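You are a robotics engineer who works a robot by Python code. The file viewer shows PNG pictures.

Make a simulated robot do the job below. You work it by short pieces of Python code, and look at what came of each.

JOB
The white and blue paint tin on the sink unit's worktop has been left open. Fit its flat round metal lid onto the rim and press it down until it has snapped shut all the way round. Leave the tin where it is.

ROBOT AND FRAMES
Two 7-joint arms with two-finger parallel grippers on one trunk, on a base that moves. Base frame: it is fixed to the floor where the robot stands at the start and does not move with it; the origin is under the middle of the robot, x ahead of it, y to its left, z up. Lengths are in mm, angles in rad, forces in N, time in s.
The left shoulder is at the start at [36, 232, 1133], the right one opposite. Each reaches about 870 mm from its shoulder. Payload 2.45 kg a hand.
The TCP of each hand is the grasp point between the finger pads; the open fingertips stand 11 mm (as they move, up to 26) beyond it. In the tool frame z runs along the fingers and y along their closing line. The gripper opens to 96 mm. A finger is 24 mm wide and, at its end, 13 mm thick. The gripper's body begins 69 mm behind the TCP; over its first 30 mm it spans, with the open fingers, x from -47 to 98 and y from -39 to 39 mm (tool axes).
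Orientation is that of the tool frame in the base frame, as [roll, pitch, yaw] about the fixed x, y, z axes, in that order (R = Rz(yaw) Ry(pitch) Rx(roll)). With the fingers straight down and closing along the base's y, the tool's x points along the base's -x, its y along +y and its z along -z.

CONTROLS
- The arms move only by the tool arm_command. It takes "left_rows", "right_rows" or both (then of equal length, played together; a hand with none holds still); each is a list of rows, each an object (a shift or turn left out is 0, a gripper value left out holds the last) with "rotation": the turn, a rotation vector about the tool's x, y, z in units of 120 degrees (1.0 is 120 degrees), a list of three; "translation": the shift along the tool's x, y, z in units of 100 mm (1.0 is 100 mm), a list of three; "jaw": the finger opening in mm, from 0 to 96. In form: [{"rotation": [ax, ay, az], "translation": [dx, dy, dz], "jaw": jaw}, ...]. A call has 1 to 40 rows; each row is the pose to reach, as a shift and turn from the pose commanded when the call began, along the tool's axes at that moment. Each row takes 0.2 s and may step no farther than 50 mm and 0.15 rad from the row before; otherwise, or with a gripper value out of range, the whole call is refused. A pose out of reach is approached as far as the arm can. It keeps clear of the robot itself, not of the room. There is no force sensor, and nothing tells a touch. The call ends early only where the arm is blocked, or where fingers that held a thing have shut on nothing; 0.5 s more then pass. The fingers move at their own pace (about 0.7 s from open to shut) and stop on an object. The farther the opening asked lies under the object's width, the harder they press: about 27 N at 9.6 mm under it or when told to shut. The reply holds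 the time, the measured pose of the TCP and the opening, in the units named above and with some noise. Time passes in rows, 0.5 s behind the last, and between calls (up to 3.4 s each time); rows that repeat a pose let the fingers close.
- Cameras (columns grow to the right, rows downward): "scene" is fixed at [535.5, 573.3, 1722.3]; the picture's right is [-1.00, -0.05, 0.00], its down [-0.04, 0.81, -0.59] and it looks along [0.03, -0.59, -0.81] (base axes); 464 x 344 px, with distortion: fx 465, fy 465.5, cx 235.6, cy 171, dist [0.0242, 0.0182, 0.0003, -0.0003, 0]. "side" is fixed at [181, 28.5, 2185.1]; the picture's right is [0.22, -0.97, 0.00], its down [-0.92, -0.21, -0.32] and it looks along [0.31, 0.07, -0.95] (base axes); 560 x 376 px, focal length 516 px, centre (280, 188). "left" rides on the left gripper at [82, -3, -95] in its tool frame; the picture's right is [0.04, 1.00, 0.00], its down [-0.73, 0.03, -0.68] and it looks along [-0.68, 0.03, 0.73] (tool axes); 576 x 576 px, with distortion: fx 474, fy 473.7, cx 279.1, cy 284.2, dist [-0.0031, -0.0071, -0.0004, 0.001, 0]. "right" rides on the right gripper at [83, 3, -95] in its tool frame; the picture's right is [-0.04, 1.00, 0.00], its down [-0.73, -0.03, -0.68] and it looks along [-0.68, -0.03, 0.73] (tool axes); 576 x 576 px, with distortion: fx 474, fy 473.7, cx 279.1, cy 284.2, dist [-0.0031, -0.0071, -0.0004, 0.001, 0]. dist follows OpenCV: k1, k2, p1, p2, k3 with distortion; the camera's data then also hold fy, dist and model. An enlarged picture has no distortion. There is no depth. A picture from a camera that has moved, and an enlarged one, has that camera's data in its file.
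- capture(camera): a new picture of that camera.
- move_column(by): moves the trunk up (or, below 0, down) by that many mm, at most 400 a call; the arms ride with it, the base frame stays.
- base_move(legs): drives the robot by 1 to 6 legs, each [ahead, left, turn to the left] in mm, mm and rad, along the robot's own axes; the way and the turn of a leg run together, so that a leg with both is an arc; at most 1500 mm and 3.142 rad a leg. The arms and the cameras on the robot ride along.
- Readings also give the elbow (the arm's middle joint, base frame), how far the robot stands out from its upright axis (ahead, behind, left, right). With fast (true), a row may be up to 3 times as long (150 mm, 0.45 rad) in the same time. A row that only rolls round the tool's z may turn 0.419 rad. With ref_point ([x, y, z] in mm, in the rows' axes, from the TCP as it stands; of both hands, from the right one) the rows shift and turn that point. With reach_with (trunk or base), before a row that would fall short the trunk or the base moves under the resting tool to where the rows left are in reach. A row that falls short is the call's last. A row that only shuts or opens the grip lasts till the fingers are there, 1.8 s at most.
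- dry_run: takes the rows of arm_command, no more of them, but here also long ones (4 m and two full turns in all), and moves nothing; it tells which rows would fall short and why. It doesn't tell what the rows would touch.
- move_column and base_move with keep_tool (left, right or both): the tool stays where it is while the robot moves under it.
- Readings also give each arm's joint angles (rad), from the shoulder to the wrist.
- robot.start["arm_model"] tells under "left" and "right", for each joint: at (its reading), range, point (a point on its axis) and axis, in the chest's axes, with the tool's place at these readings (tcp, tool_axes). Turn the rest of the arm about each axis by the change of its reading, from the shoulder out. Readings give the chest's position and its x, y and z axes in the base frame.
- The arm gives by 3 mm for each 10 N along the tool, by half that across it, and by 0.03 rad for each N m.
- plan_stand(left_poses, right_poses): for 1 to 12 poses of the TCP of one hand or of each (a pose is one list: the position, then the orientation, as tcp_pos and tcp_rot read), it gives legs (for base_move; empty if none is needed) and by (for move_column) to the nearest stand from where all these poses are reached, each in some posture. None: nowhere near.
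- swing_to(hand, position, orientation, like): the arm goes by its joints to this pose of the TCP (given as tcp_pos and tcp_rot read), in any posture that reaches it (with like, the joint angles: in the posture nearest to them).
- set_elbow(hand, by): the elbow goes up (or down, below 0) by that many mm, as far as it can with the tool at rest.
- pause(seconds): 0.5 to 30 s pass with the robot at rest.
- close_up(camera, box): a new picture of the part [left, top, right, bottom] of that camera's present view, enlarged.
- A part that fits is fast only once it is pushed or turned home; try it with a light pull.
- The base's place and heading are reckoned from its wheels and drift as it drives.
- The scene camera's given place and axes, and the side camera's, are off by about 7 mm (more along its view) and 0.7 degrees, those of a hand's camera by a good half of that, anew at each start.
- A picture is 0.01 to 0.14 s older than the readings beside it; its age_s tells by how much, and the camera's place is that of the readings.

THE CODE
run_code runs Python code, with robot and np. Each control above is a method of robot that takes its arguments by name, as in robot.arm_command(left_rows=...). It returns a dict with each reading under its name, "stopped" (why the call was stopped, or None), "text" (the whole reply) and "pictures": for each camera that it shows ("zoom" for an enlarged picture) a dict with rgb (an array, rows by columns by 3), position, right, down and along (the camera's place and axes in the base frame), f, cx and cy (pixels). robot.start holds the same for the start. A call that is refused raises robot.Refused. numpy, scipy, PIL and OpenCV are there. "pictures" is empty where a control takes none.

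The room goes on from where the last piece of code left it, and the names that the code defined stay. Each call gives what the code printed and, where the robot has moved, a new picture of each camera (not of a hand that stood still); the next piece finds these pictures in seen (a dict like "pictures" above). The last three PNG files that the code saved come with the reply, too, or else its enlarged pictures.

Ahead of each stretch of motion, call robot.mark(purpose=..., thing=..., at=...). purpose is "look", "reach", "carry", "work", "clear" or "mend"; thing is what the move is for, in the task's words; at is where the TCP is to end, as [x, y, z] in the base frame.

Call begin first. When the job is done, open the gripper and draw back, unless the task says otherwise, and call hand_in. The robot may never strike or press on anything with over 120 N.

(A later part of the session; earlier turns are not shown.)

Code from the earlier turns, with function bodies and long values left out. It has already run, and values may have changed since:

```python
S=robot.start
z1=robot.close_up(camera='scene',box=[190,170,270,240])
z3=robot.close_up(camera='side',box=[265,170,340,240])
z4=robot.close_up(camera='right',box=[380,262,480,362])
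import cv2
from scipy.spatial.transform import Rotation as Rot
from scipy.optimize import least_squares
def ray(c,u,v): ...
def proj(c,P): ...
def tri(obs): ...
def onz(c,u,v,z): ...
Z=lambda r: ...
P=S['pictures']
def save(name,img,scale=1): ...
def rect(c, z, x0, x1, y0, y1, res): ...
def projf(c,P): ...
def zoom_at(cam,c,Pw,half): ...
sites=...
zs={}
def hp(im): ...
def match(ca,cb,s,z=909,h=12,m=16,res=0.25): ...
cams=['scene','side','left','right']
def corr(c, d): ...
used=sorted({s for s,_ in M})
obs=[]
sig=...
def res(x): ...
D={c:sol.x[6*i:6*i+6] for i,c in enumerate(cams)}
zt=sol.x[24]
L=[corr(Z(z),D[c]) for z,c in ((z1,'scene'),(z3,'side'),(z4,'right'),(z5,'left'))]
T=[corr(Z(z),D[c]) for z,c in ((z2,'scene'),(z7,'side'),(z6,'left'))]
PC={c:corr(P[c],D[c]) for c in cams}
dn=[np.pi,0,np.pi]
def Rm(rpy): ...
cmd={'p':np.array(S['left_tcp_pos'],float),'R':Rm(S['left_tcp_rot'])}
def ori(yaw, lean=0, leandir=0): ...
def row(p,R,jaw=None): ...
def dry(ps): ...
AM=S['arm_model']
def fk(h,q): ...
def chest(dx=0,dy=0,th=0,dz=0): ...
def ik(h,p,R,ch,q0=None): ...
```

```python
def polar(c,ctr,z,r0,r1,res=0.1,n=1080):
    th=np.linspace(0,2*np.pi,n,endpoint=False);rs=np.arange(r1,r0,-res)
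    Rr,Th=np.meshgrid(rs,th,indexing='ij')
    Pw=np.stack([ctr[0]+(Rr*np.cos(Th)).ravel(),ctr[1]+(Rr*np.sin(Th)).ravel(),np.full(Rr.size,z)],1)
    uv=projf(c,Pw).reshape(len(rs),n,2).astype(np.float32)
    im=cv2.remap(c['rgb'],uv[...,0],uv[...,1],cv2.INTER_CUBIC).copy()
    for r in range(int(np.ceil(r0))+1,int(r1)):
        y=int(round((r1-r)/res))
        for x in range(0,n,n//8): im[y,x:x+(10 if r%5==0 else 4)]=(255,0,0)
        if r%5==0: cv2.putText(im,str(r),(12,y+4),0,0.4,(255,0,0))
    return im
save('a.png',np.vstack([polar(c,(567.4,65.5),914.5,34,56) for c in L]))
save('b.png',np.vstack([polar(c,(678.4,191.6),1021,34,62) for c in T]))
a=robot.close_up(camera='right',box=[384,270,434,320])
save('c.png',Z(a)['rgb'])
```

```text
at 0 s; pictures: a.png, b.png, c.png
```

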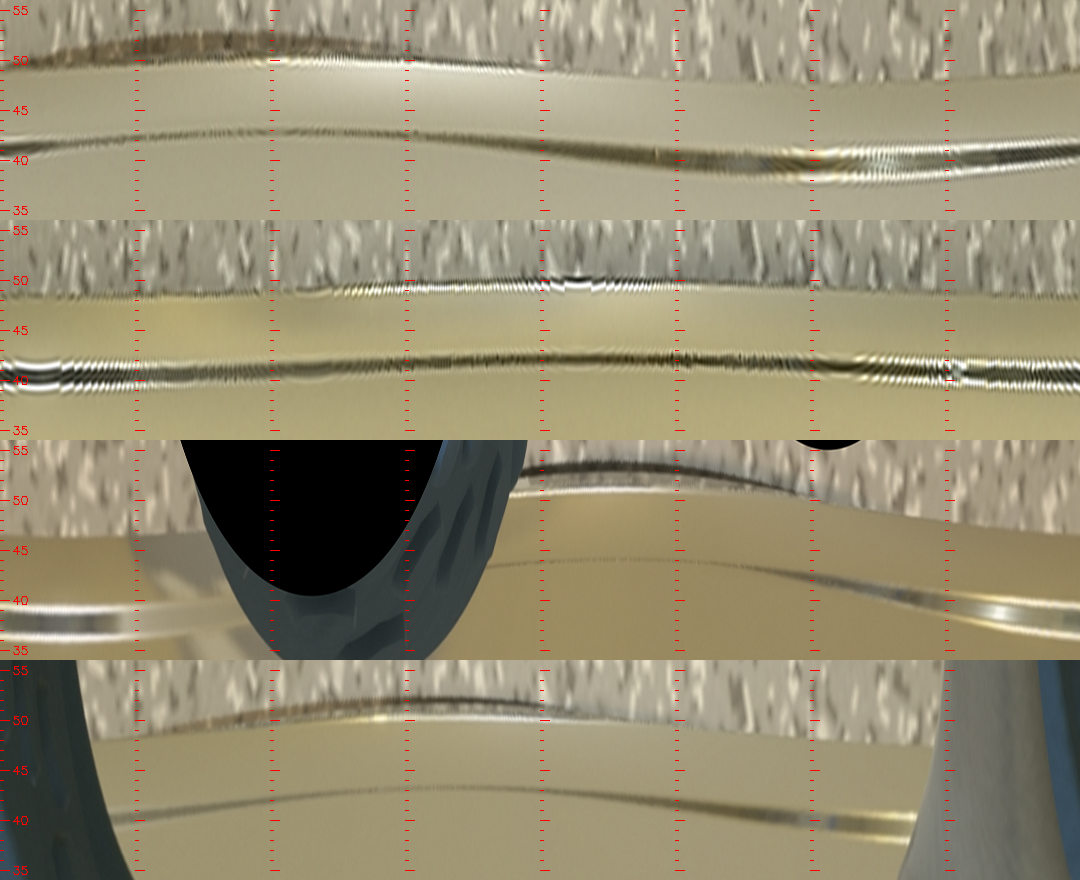

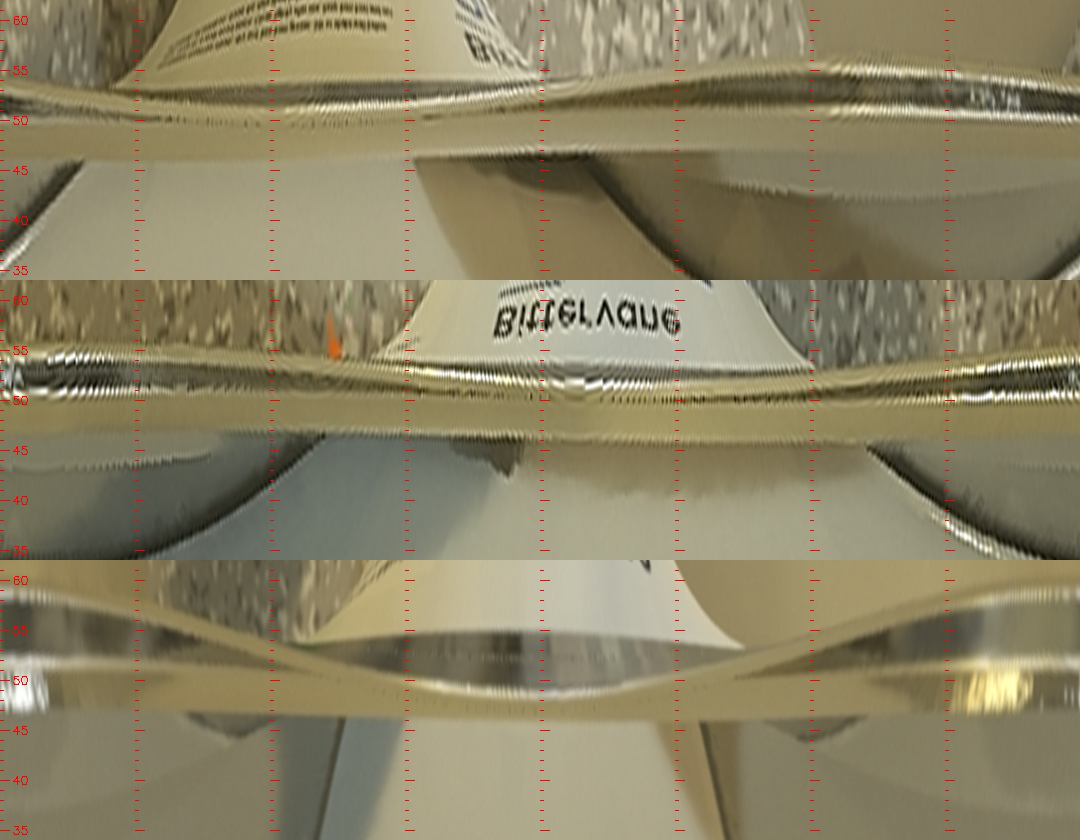

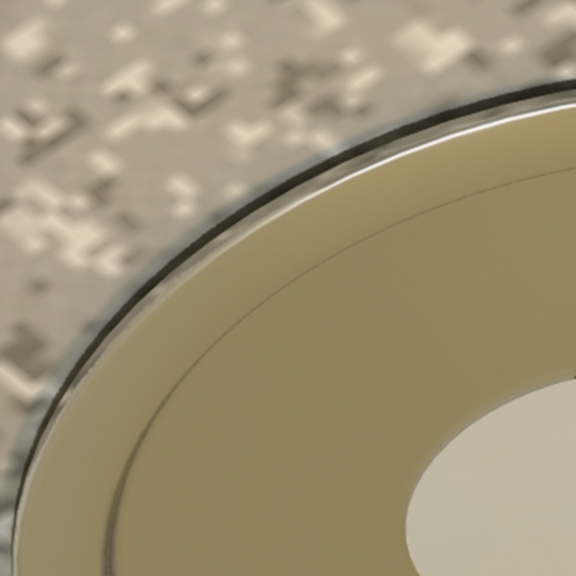

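```python
lid=np.array([567.4,65.5]);tin=np.array([678.4,191.6])
YAW=40;hd=np.array([np.cos(np.radians(YAW)),np.sin(np.radians(YAW))])
robot.mark(purpose='reach',thing='flat round metal lid',at=[*(lid-22*hd).round(1).tolist(),921.0])
r0=robot.base_move(legs=[[0,0,-0.55]])
print(r0['text'])
cmd={'p':np.array(r0['left_tcp_pos'],float),'R':Rm(r0['left_tcp_rot'])}
print(dry([([*(lid-55*hd),1000],ori(YAW)),([*(lid-20*hd),920],ori(YAW)),([*(lid-20*hd),1060],ori(YAW)),([*(tin-22*hd),1060],ori(YAW)),([*(tin+40*hd),1060],ori(YAW)),([*(tin+40*hd),1020],ori(YAW)),([tin[0]+28,tin[1]-28,1020],ori(YAW))]))
```

```text
time: 2.1
left_tcp_pos: [453.5, -0.6, 1203.2]
left_tcp_rot: [-3.14, -0.003, 2.594]
left_finger_gap: 96.0
left_joint angles: [-0.288, 2.395, 0.853, 1.854, 2.386, -1.614, 0.806]
left_elbow: [359.5, 305.3, 1377.9]
right_tcp_pos: [218.4, -223.3, 1137.0]
right_tcp_rot: [3.141, -0.001, 2.592]
right_finger_gap: 96.0
right_joint angles: [2.744, 0.492, -2.026, 2.133, -0.667, 1.299, -1.866]
right_elbow: [-30.1, -415.9, 1406.5]
trunk travel left (down, up): [-301.0, 266.0]
robot x, y, heading: [-0.3, 2.0, -0.545]
stands out: [440.0, 304.0, 531.0, 442.0]
chest position: [16.6, -9.0, 1132.7]
chest axes: [[0.8505, -0.5201, -0.0782], [0.5216, 0.8532, -0.0009], [0.0672, -0.04, 0.9969]]
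every row is in reach
at 2 s; pictures: scene, right, left, side
```

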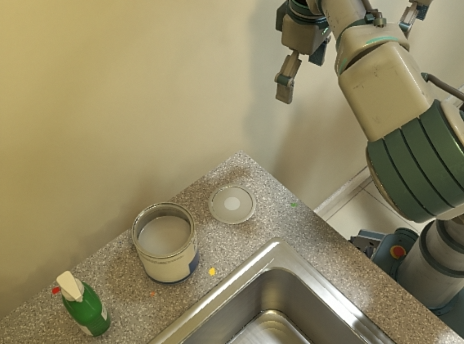

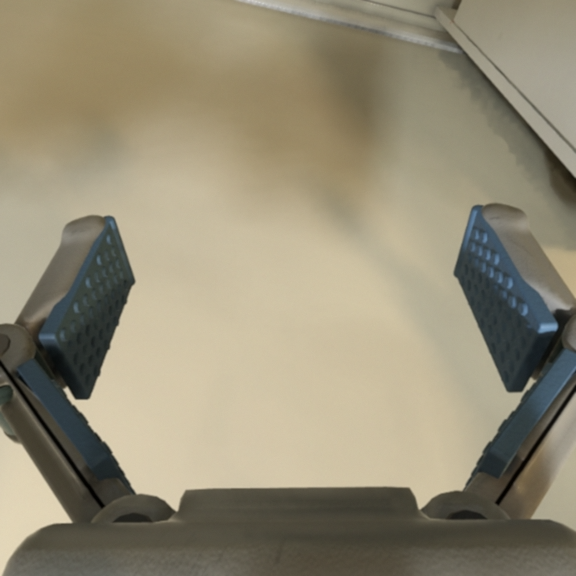

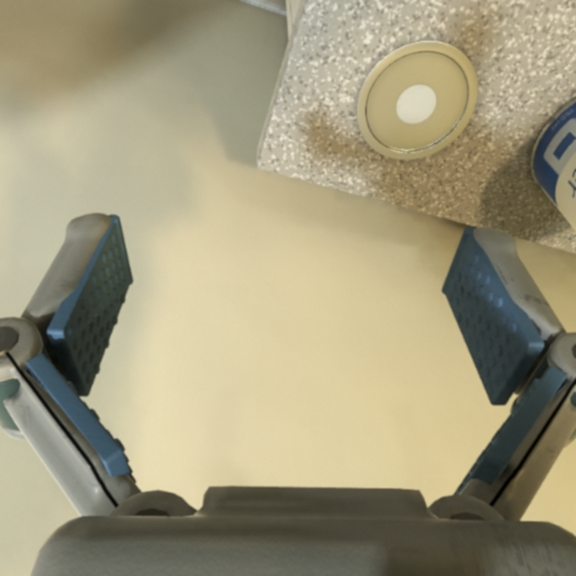

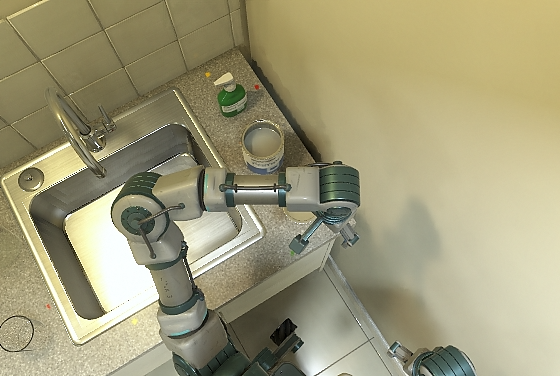

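```python
from scipy.spatial.transform import Slerp
views=[]
def grab(r,pts,half=48):
    c=robot.capture(camera='left')['pictures']['left']
    v={'r':r,'c':c,'z':{}}
    for s in pts:
        u,w=projf(c,np.array(s if len(s)==3 else [*s,909.],float))[0]
        if 5<u<571 and 5<w<490: v['z'][s]=zoom_at('left',c,s if len(s)==3 else [*s,909],half)
    views.append(v);return v
grab(r0,sites+[(567,65)],64)
def smooth(n): 
    t=np.arange(1,n+1)/n;return 0.5*t+0.5*(3*t*t-2*t**3)
def play(ps):
    r=robot.arm_command(left_rows=[row(*p) for p in ps])
    if r['stopped'] is None: cmd['p']=np.array(ps[-1][0],float);cmd['R']=ps[-1][1]
    else: print('STOPPED',r['text'])
    rep(r);return r
def rep(r):
    print('t',r['time'],'cmd',cmd['p'].round(1),'meas',r['left_tcp_pos'],'diff',(np.array(r['left_tcp_pos'])-cmd['p']).round(1),'rot err(tool)',(cmd['R'].inv()*Rm(r['left_tcp_rot'])).as_rotvec().round(4),'gap',r['left_finger_gap'],'q',r['left_joint angles'])
def line(p,R=None,n=5,jaw=None):
    R=cmd['R'] if R is None else R
    sl=Slerp([0,1],Rot.concatenate([cmd['R'],R]))
    return [(cmd['p']+(np.array(p,float)-cmd['p'])*s,sl(min(s,1.0)),jaw) for s in smooth(n)]
robot.mark(purpose='reach',thing='flat round metal lid',at=[*(lid-22*hd).round(1).tolist(),921.0])
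r1=play(line([*(lid-58*hd),1010],ori(YAW),12))
save('a.png',views[0]['z'][(567,65)]['rgb'])
```

```text
t 5.6 cmd [ 523.    28.2 1010. ] meas [522.4, 28.1, 1012.3] diff [-0.6 -0.1  2.3] rot err(tool) [ 0.0006 -0.002   0.0035] gap 96.0 q [-0.442, 2.36, 0.459, 2.011, 2.129, -1.138, 1.941]
at 6 s; pictures: scene, left, side, a.png
```

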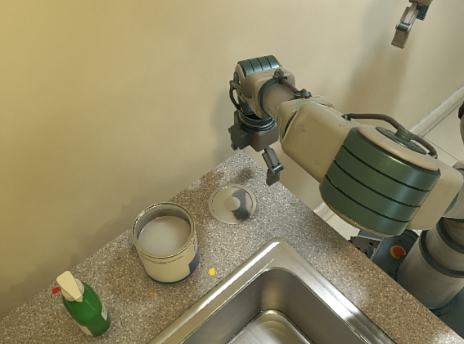

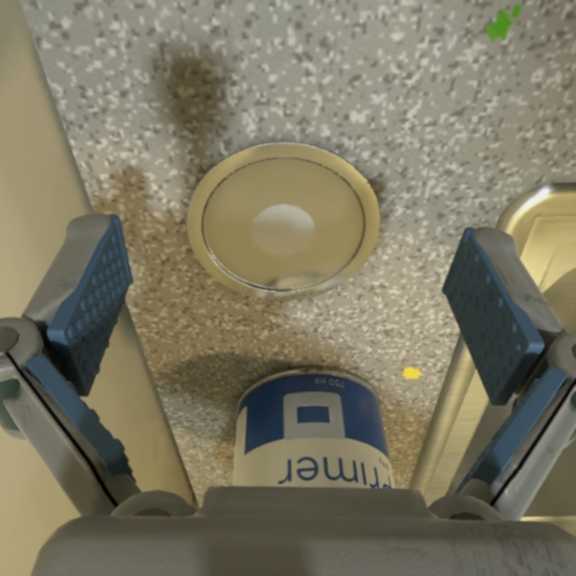

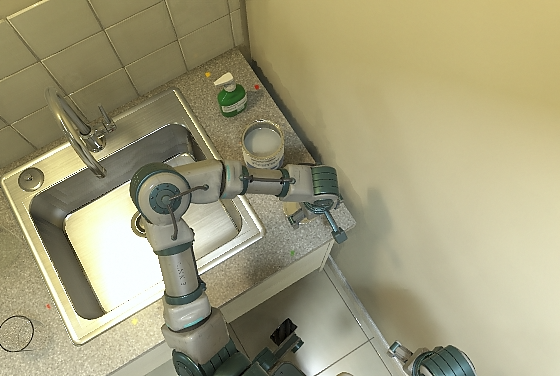

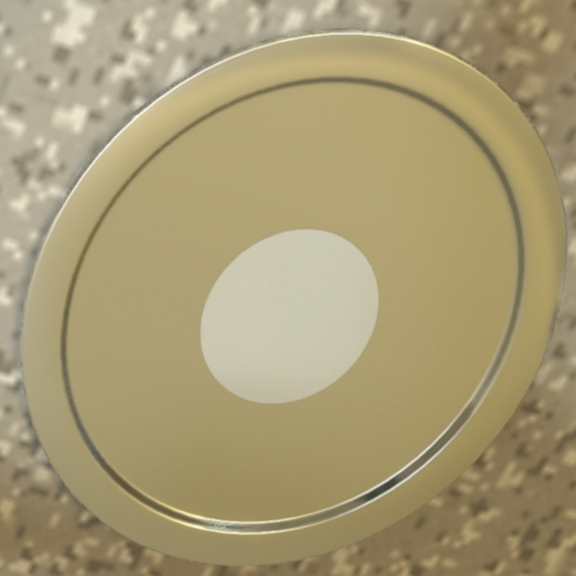

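```python
cc=robot.capture(camera='left');print(cc.keys(),cc['text'])
for i in range(5):
    c=robot.capture(camera='left')['pictures']['left'];print(c['position'],c['along'],c['right'],c['age_s'])
print(r1['pictures'].keys(), seen['left']['position'])
grab(r1,sites,70)
views[1]['z'][(567,65)]=zoom_at('left',views[1]['c'],[567,65,911],110)
for k,v in enumerate(views):
    for s in sites:
        if s in v['z']:
            d,q=match(zs[s,'side'],v['z'][s],s)
            print(k,s,None if d is None else d.round(2),round(q,2))
fa=Z(robot.close_up(camera='left',box=[70,200,166,296]));fb=Z(robot.close_up(camera='left',box=[410,212,506,308]))
save('a.png',np.hstack([fa['rgb'],fb['rgb']]));save('b.png',views[1]['z'][(567,65)]['rgb'])
save('c.png',np.hstack([Z(robot.close_up(camera='left',box=[240,120,320,200]))['rgb'],Z(robot.close_up(camera='left',box=[240,240,320,320]))['rgb']]))
```

```text
dict_keys(['stopped', 'text', 'taken', 'pictures']) taken
[ 461.   -27.1 1106.4] [ 0.5063  0.4561 -0.7319] [-6.698e-01  7.425e-01 -6.000e-04] 0.027
[ 461.   -27.1 1106.4] [ 0.5063  0.4561 -0.7319] [-6.698e-01  7.425e-01 -6.000e-04] 0.027
[ 461.   -27.1 1106.4] [ 0.5063  0.4561 -0.7319] [-6.698e-01  7.425e-01 -6.000e-04] 0.027
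[ 461.   -27.1 1106.4] [ 0.5063  0.4561 -0.7319] [-6.698e-01  7.425e-01 -6.000e-04] 0.027
[ 461.   -27.1 1106.4] [ 0.5063  0.4561 -0.7319] [-6.698e-01  7.425e-01 -6.000e-04] 0.027
dict_keys([]) [ 461.   -27.1 1106.4]
0 (560, -20) [6.58 4.04] 0.98
0 (505, 30) [6.78 4.4 ] 0.98
0 (570, 150) [7.42 3.79] 0.98
0 (625, 105) [7.19 3.58] 0.98
0 (665, 90) [7.21 3.37] 0.97
0 (610, 20) [6.87 3.73] 0.94
1 (560, -20) [ 2.2  12.71] 0.93
1 (505, 30) [ 2.82 12.41] 0.96
1 (450, 75) [ 3.72 11.98] 0.96
1 (500, 105) [ 3.38 11.68] 0.96
1 (570, 150) [ 3.46 11.55] 0.98
1 (625, 105) [ 3.22 11.91] 0.98
1 (665, 90) [ 3.44 12.01] 0.97
1 (600, 225) [ 4.04 11.37] 0.91
1 (680, 275) None 0
1 (760, 200) None 0
1 (610, 20) [ 2.53 12.24] 0.96
at 6 s; pictures: a.png, b.png, c.png
```

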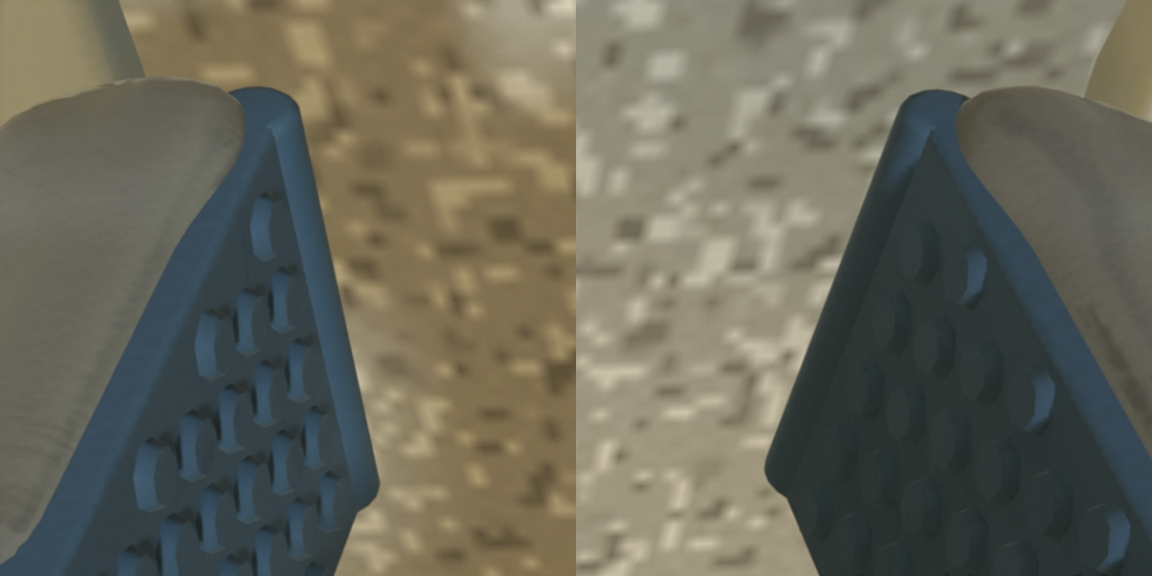

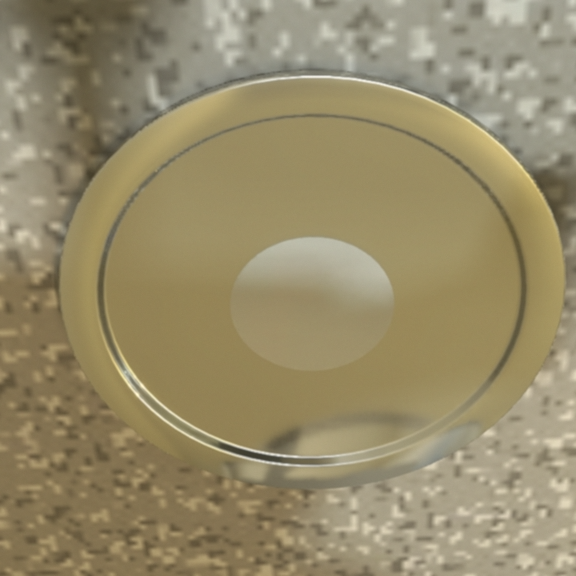

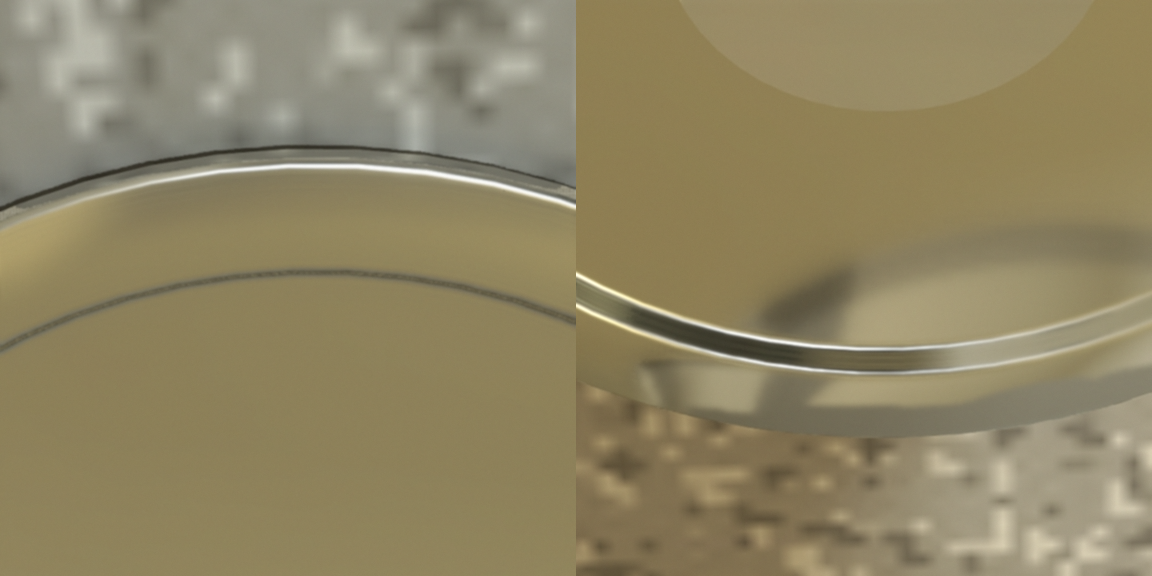

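```python
def addview(k):
    v=views[k];out=[]
    for s in sites:
        if s in v['z'] and s in used:
            d,q=match(zs[s,'side'],v['z'][s],s,m=20)
            if q>0.8: out.append((used.index(s),k,v['z'][s],projf(v['z'][s],np.array([*(np.array(s)+d),909.]))[0]))
    return out
obs2=addview(0)+addview(1)
Rt=Rm(r1['left_tcp_rot']);pt=np.array(r1['left_tcp_pos'])
print('cam in tool',Rt.inv().apply(views[1]['c']['position']-pt),Rt.inv().apply(views[1]['c']['along']), Rm(S['left_tcp_rot']).inv().apply(P['left']['position']-S['left_tcp_pos']),Rm(r0['left_tcp_rot']).inv().apply(views[0]['c']['position']-r0['left_tcp_pos']))
fobs=[(fa,1,-1,(268,118)),(fa,-1,-1,(352,484)),(fb,1,1,(354,120)),(fb,-1,1,(217,470))]
def odo(c,o):
    Rz=Rot.from_euler('z',o[2]).as_matrix();n=dict(c)
    n['position']=Rz@c['position']+[o[0],o[1],0]
    for k in ('right','down','along'): n[k]=Rz@c[k]
    return n
def unpack(x):
    nv=len(views)
    return {c:x[6*i:6*i+6] for i,c in enumerate(cams)},x[24],x[25:28],x[28:31],x[31:31+6*(nv+1)].reshape(-1,6),x[31+6*(nv+1):].reshape(-1,2)
def res2(x):
    D,z,o,fg,V,pts=unpack(x)
    r=[D[c]/sig[c] for c in cams]+[o/[3,3,.008],(fg-[11.5,48,11])/[1,.25,.4],(V/[.4,.4,.4,.0012,.0012,.0012]).ravel()]
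    for i,cam,c,uv in obs:
        r.append((projf(odo(corr(c,D[cam]+(V[-1] if cam=='left' else 0)),o),np.array([*pts[i],z]))[0]-uv)/0.4)
    for i,k,c,uv in obs2:
        r.append((projf(corr(c,D['left']+V[k]),np.array([*pts[i],z]))[0]-uv)/0.7)
    for c,sx,sy,uv in fobs:
        r.append((projf(corr(c,D['left']),pt+Rt.apply([sx*(fg[0]-1.37),sy*(fg[1]+1.37),fg[2]-1.37]))[0]-uv)/4)
    return np.concatenate(r)
def solve():
    global D,zt,O,FG,V,PTS
    x0=np.concatenate([np.zeros(24),[909],np.zeros(3),[11.5,48,11],np.zeros(6*(len(views)+1)),np.array(used,float).ravel()])
    sol=least_squares(res2,x0,x_scale='jac',loss='soft_l1',f_scale=2)
    D,zt,O,FG,V,PTS=unpack(sol.x);sd=np.sqrt(np.diag(np.linalg.inv(sol.jac.T@sol.jac)))
    np.set_printoptions(suppress=True)
    print('zt',zt,sd[24],'cost',sol.cost,len(sol.fun),'odo',O.round(4),'finger',FG.round(2),sol.fun[-8:].round(1))
    print('left',D['left'].round(4),sd[12:18].round(4));print(V.round(4))
solve()
cl=corr(views[1]['z'][(567,65)],D['left']+V[1]);c0=corr(views[0]['z'][(567,65)],D['left']+V[0])
L=[odo(corr(Z(z),D[c]),O) for z,c in ((z1,'scene'),(z3,'side'),(z4,'right'))]
X,e=tri([(L[0],242,166.5),(L[1],276.5,190),(L[2],322.5,296.5)]);print(X,e)
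save('a.png',np.vstack([polar(c,X[:2],zt+3.5,34,56) for c in [cl,c0]+L]))
```

```text
cam in tool [ 82.31814846  -3.16637318 -94.26296471] [-0.67946955  0.02679409  0.73324465] [ 82.69852437  -1.32216238 -96.51536641] [ 83.73643862  -3.13482745 -95.64435009]
zt 908.58276981431 1.0393414664950595 cost 20.115984758332146 160 odo [-1.0516  0.1729  0.0065] finger [12.6  47.77 11.11] [-0.2  0.2 -0.4  0.  -0.  -0.2  0.1 -0.1]
left [-4.9759 -1.5337 -6.264   0.0067  0.0094 -0.0009] [0.2585 0.3244 0.7256 0.0011 0.0016 0.0014]
[[ 0.0566  0.2148  0.0599 -0.001   0.0004 -0.0002]
 [ 0.1525  0.1068 -0.2827  0.0002  0.      0.0007]
 [ 0.0725 -0.3609  0.3212  0.0013  0.0006 -0.0003]]
[565.5  66.6 910.4] [0.1, 0.2, 0.1]
at 6 s; pictures: a.png
```

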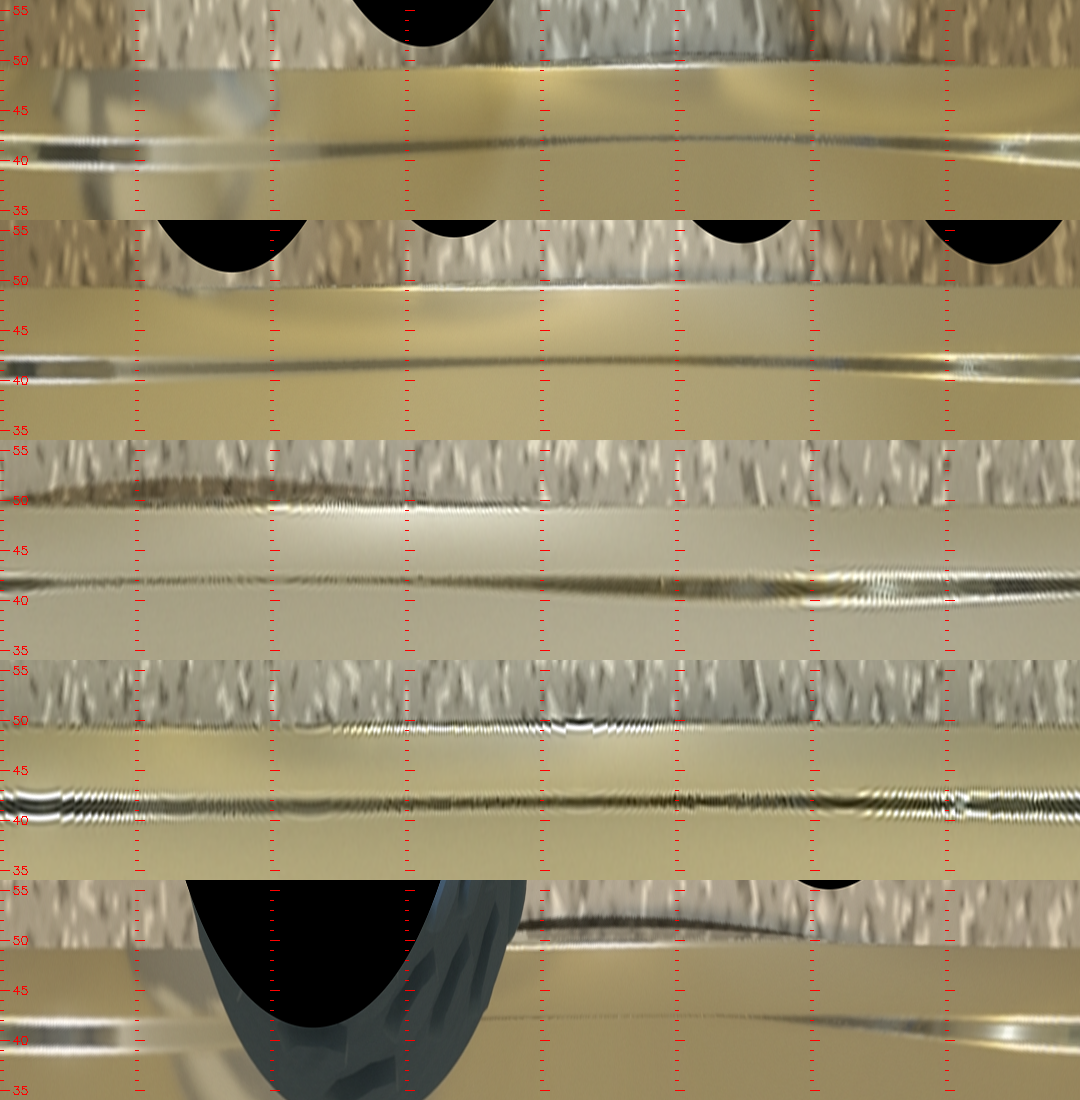

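```python
def axes(c):
    return Rot.from_matrix(np.stack([c['right'],c['down'],c['along']],1))
ms=Rot.concatenate([Rm(r['left_tcp_rot']).inv()*axes(c) for r,c in ((S,P['left']),(r0,views[0]['c']),(r1,views[1]['c']))])
Rmount=ms.mean();print((Rmount.inv()*ms).as_rotvec().round(4))
tm=np.array([82.4,-2.8,-95.3])
def toolpose(c):
    R=axes(c)*Rmount.inv();return np.array(c['position'])-R.apply(tm),R
pt,Rt=toolpose(views[1]['c']);print(toolpose(views[0]['c'])[0],pt,(cmd['R'].inv()*Rt).as_rotvec())
solve()
L=[odo(corr(Z(z),D[c]),O) for z,c in ((z1,'scene'),(z3,'side'),(z4,'right'))]
X,e=tri([(L[0],242,166.5),(L[1],276.5,190),(L[2],322.5,296.5)]);lid=X[:2];print(X)
off=pt-cmd['p'];print(off)
r2=play(line(np.array([*(lid-42*hd),zt+11+9])-off,None,5))
grab(r2,sites,80)
p2,R2=toolpose(views[2]['c']);print(p2,p2-cmd['p'],(cmd['R'].inv()*R2).as_rotvec())
save('a.png',Z(robot.close_up(camera='scene',box=[195,165,285,235]))['rgb'],2)
```

```text
[[-0.0003 -0.0005  0.0013]
 [ 0.0008  0.0008 -0.0001]
 [-0.0005 -0.0003 -0.0012]]
[ 452.17348264   -0.06443218 1203.48648686] [ 522.75895681   27.87057961 1011.30133213] [ 0.00158275 -0.00248971  0.00287568]
zt 907.5351681171526 1.0486014347581767 cost 20.939529597848686 160 odo [-1.2323  0.2165  0.0067] finger [12.61 47.81 11.07] [-0.2  0.4 -0.5  0.2 -0.1 -0.3  0.1 -0.3]
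left [-5.466  -2.1236 -5.6041  0.0065  0.0099 -0.0014] [0.26   0.324  0.7113 0.0011 0.0016 0.0014]
[[ 0.1455  0.2866  0.1099 -0.0013  0.0007 -0.0001]
 [ 0.2001  0.0188 -0.3601  0.0004  0.0001  0.0006]
 [ 0.086  -0.3399  0.2982  0.0012  0.0006 -0.0002]]
[565.7  66.3 909.3]
[-0.21046549 -0.34773903  1.30133213]
t 7.1 cmd [533.7  39.7 926.2] meas [533.6, 38.6, 927.4] diff [-0.1 -1.1  1.2] rot err(tool) [-0.0016 -0.002   0.0035] gap 96.0 q [-0.611, 2.34, 0.4, 2.023, 1.97, -0.969, 1.986]
[534.30497148  39.95017643 927.33928052] [0.56837261 0.29951701 1.10544454] [ 0.00016845 -0.00048171  0.00613935]
at 7 s; pictures: scene, left, side, a.png
```

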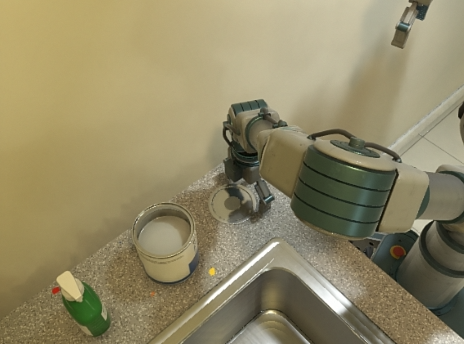

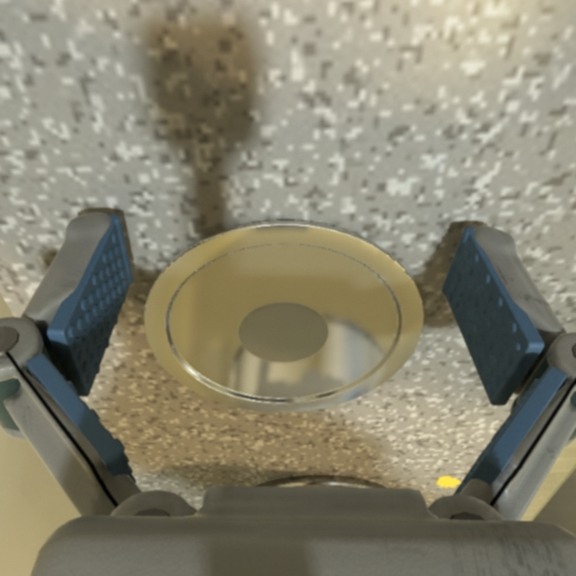

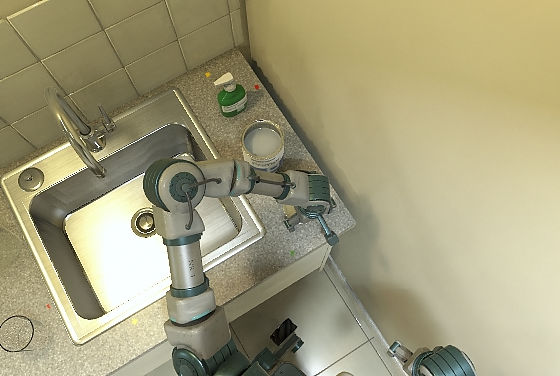

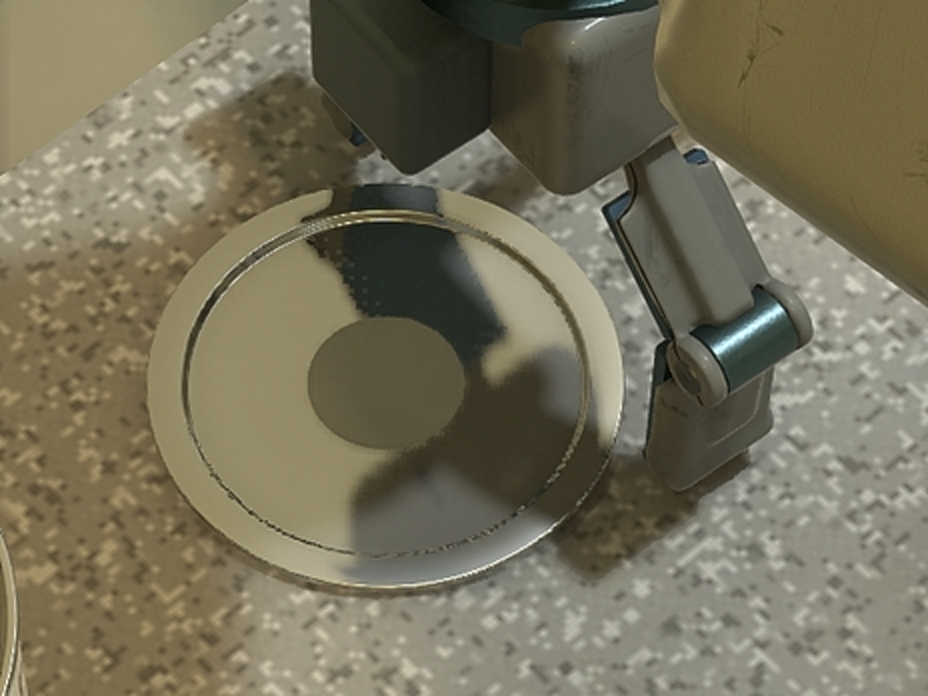

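```python
obs2+=addview(2);print(len(obs2))
solve()
def tool_true(k):
    c=views[k]['c'];return toolpose(corr(c,V[k]))
p2,R2=tool_true(2);print(p2,(cmd['R'].inv()*R2).as_rotvec())
for sx in (1,-1):
    for sy in (1,-1): print(sx,sy,(p2+R2.apply([12*sx,48*sy,FG[2]]))[2]-zt)
L=[odo(corr(Z(z),D[c]),O) for z,c in ((z1,'scene'),(z3,'side'),(z4,'right'))]
X,e=tri([(L[0],242,166.5),(L[1],276.5,190),(L[2],322.5,296.5)]);lid=X[:2];print(X,R2.inv().apply(X-p2))
cl=corr(zoom_at('left',views[2]['c'],[566,66,910],160),D['left']+V[2])
save('a.png',polar(cl,X[:2],zt+3.5,34,56))
def fixedzoom(cam,box): return odo(corr(Z(robot.close_up(camera=cam,box=box)),D[cam]),O)
def draw(c,pts,s=2,col=(255,0,0),im=None):
    if im is None: im=cv2.resize(c['rgb'],None,fx=s,fy=s,interpolation=cv2.INTER_CUBIC)
    for u,v in projf(c,np.array(pts)): cv2.circle(im,(int(round((u+.5)*s-.5)),int(round((v+.5)*s-.5))),1,col,-1)
    return im
cs=fixedzoom('scene',[210,168,287,226])
save('b.png',draw(cs,[p2+R2.apply([sx*(FG[0]-1.37),sy*(FG[1]+1.37),FG[2]-1.37]) for sx in (1,-1) for sy in (1,-1)],3))
save('c.png',Z(robot.close_up(camera='left',box=[240,190,336,286]))['rgb'])
```

```text
18
zt 908.1174310751171 0.8551088514670853 cost 23.1432431097353 172 odo [-0.7264  0.1041  0.0063] finger [12.61 47.8  11.07] [-0.2  0.4 -0.5  0.2 -0.1 -0.4  0.  -0.3]
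left [-5.4167 -2.1176 -5.5779  0.0065  0.0096 -0.0014] [0.2514 0.3227 0.7058 0.0011 0.0016 0.0014]
[[ 0.2462  0.3877  0.2249 -0.0017  0.0007  0.0004]
 [ 0.0914  0.3273 -0.4183  0.0001 -0.0002  0.0009]
 [ 0.2105 -0.4583 -0.0336  0.0007  0.0004 -0.0007]
 [ 0.0786 -0.2936  0.2617  0.0012  0.0007 -0.0002]]
[533.81746069  39.85629515 926.99438726] [0.00038232 0.00021582 0.00537821]
1 1 7.788494325949841
1 -1 7.825252105971458
-1 1 7.783339234374239
-1 -1 7.820097014395969
[565.9  66.2 909.9] [-41.51550468  -0.21201109  17.08555275]
at 7 s; pictures: a.png, b.png, c.png
```

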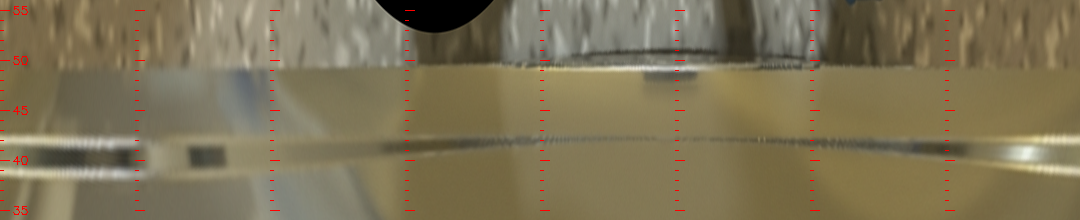

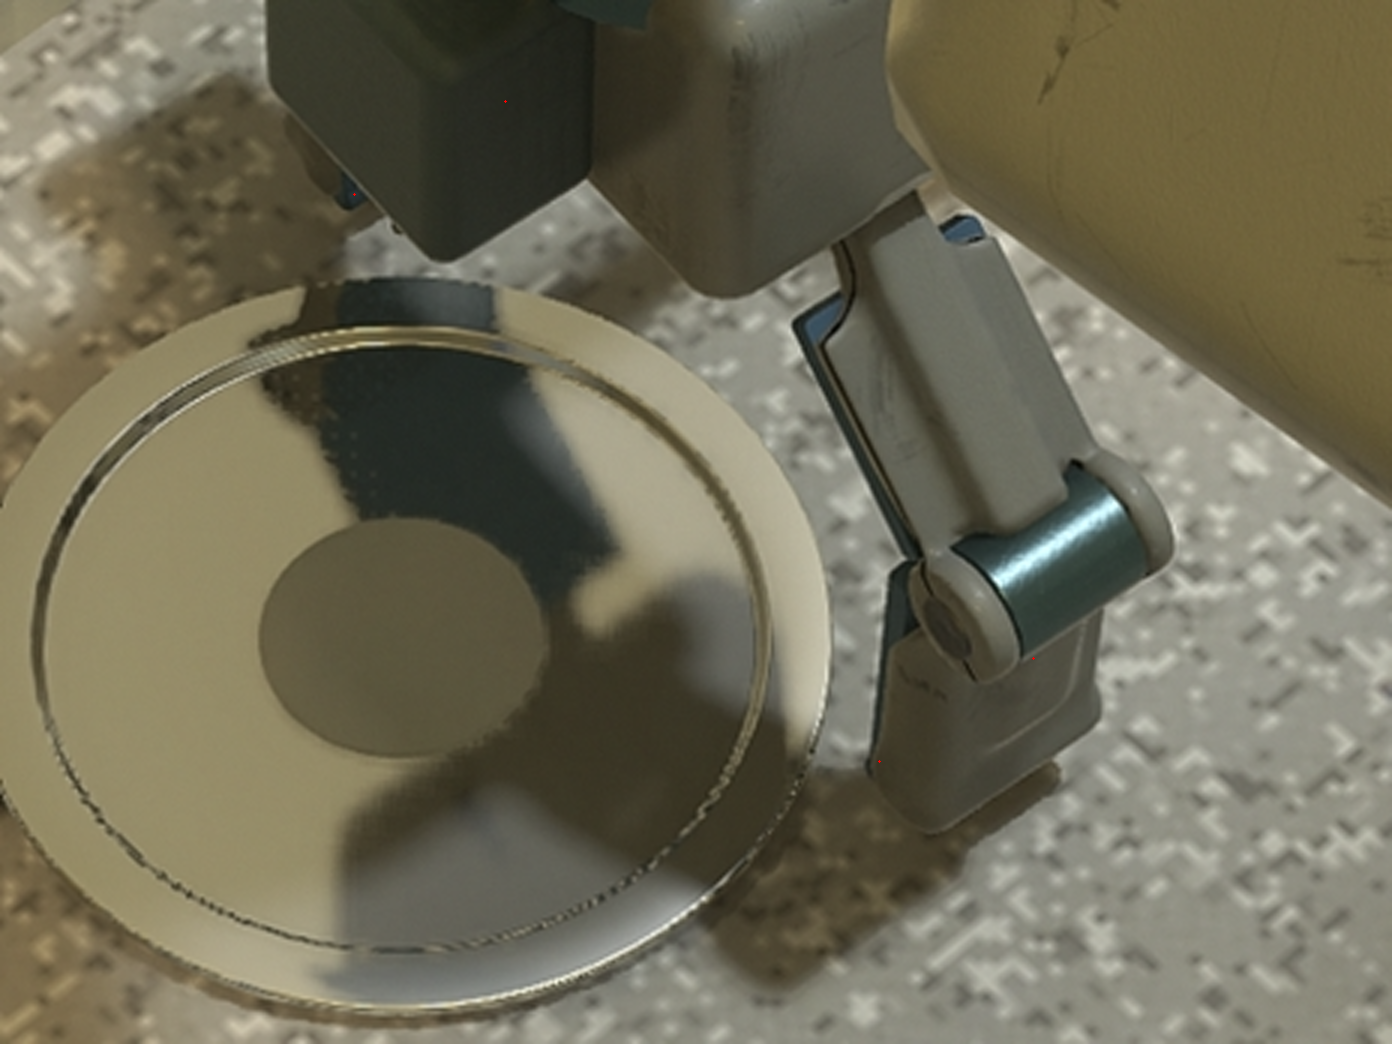

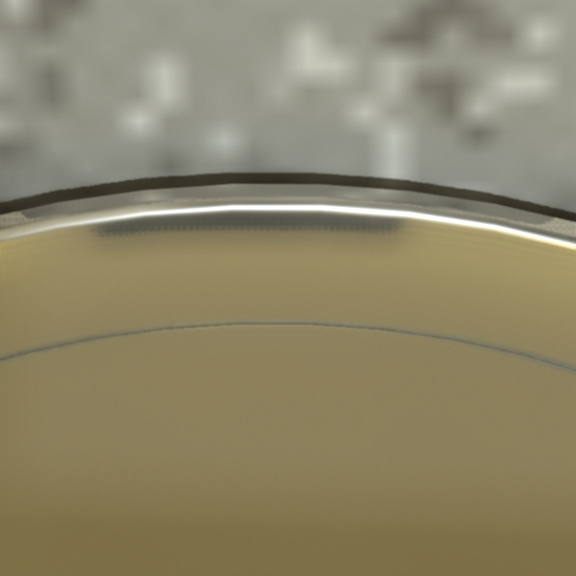

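```python
tx=-R2.apply([1,0,0]);tx[2]=0;ty=R2.apply([0,1,0]);ty[2]=0
p0=cmd['p'].copy();R=cmd['R']
tgt=p0+18.6*tx-0.2*ty+[0,0,-7.0]
robot.mark(purpose='reach',thing='flat round metal lid',at=(tgt+[0.2,0.2,0.8]).round(1).tolist())
r3=play([(p0+4*tx+[0,0,-4],R,96),(p0+10*tx+[0,0,-6.8],R,96),(p0+15.5*tx-0.2*ty+[0,0,-7],R,96),(tgt,R,96),(tgt,R,91)])
def edge_fit(c,ctr,Rn,r0=49.2,w=2.5,ang=None):
    # returns image points of the strongest edge near a circle
    th=np.radians(np.arange(0,360,3) if ang is None else ang);rs=np.arange(r0-w,r0+w,0.05)
    g=cv2.GaussianBlur(c['rgb'].astype(np.float32),(0,0),0.8);out=[]
    for t in th:
        prof=0
        for dt in np.radians([-1,-.5,0,.5,1]):
            Pw=ctr+Rn.apply(np.stack([rs*np.cos(t+dt),rs*np.sin(t+dt),0*rs],1))
            uv=projf(c,Pw).astype(np.float32)
            prof=prof+cv2.remap(g,uv[None,:,0],uv[None,:,1],cv2.INTER_LINEAR)[0]
        d=np.linalg.norm(prof[4:]-prof[:-4],axis=1);i=d.argmax()+2
        out.append(projf(c,ctr+Rn.apply([rs[i]*np.cos(t),rs[i]*np.sin(t),0]))[0])
    return np.array(out)
def circ(ctr,r,Rn=Rot.identity(),n=120):
    t=np.linspace(0,2*np.pi,n,endpoint=False)
    return np.array(ctr)+Rn.apply(np.stack([r*np.cos(t),r*np.sin(t),0*t],1))
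def handzoom(box): return corr(Z(robot.close_up(camera='left',box=box)),D['left'])
c3=robot.capture(camera='left')['pictures']['left'];p3,R3=toolpose(c3);print(p3,p3-cmd['p'],(cmd['R'].inv()*R3).as_rotvec())
h3=handzoom([108,130,468,490]);s3=fixedzoom('scene',[195,172,272,230])
save('a.png',draw(h3,circ([*lid,zt+3.3],49.2)));save('b.png',draw(s3,circ([*lid,zt+3.3],49.2)))
g3=[handzoom([80,235,176,331]),handzoom([400,245,496,341])]
save('c.png',np.hstack([g['rgb'] for g in g3]))
```

```text
t 8.7 cmd [548.2  51.4 919.2] meas [547.7, 52.0, 921.2] diff [-0.5  0.6  2. ] rot err(tool) [ 0.0006 -0.002  -0.0025] gap 92.4 q [-0.62, 2.311, 0.382, 1.983, 1.965, -0.977, 1.939]
[547.46343127  52.41856333 923.16042302] [-0.71342083  1.04275694  3.92658703] [ 0.00104672  0.0004437  -0.00345439]
at 9 s; pictures: scene, left, side, a.png, b.png, c.png
```

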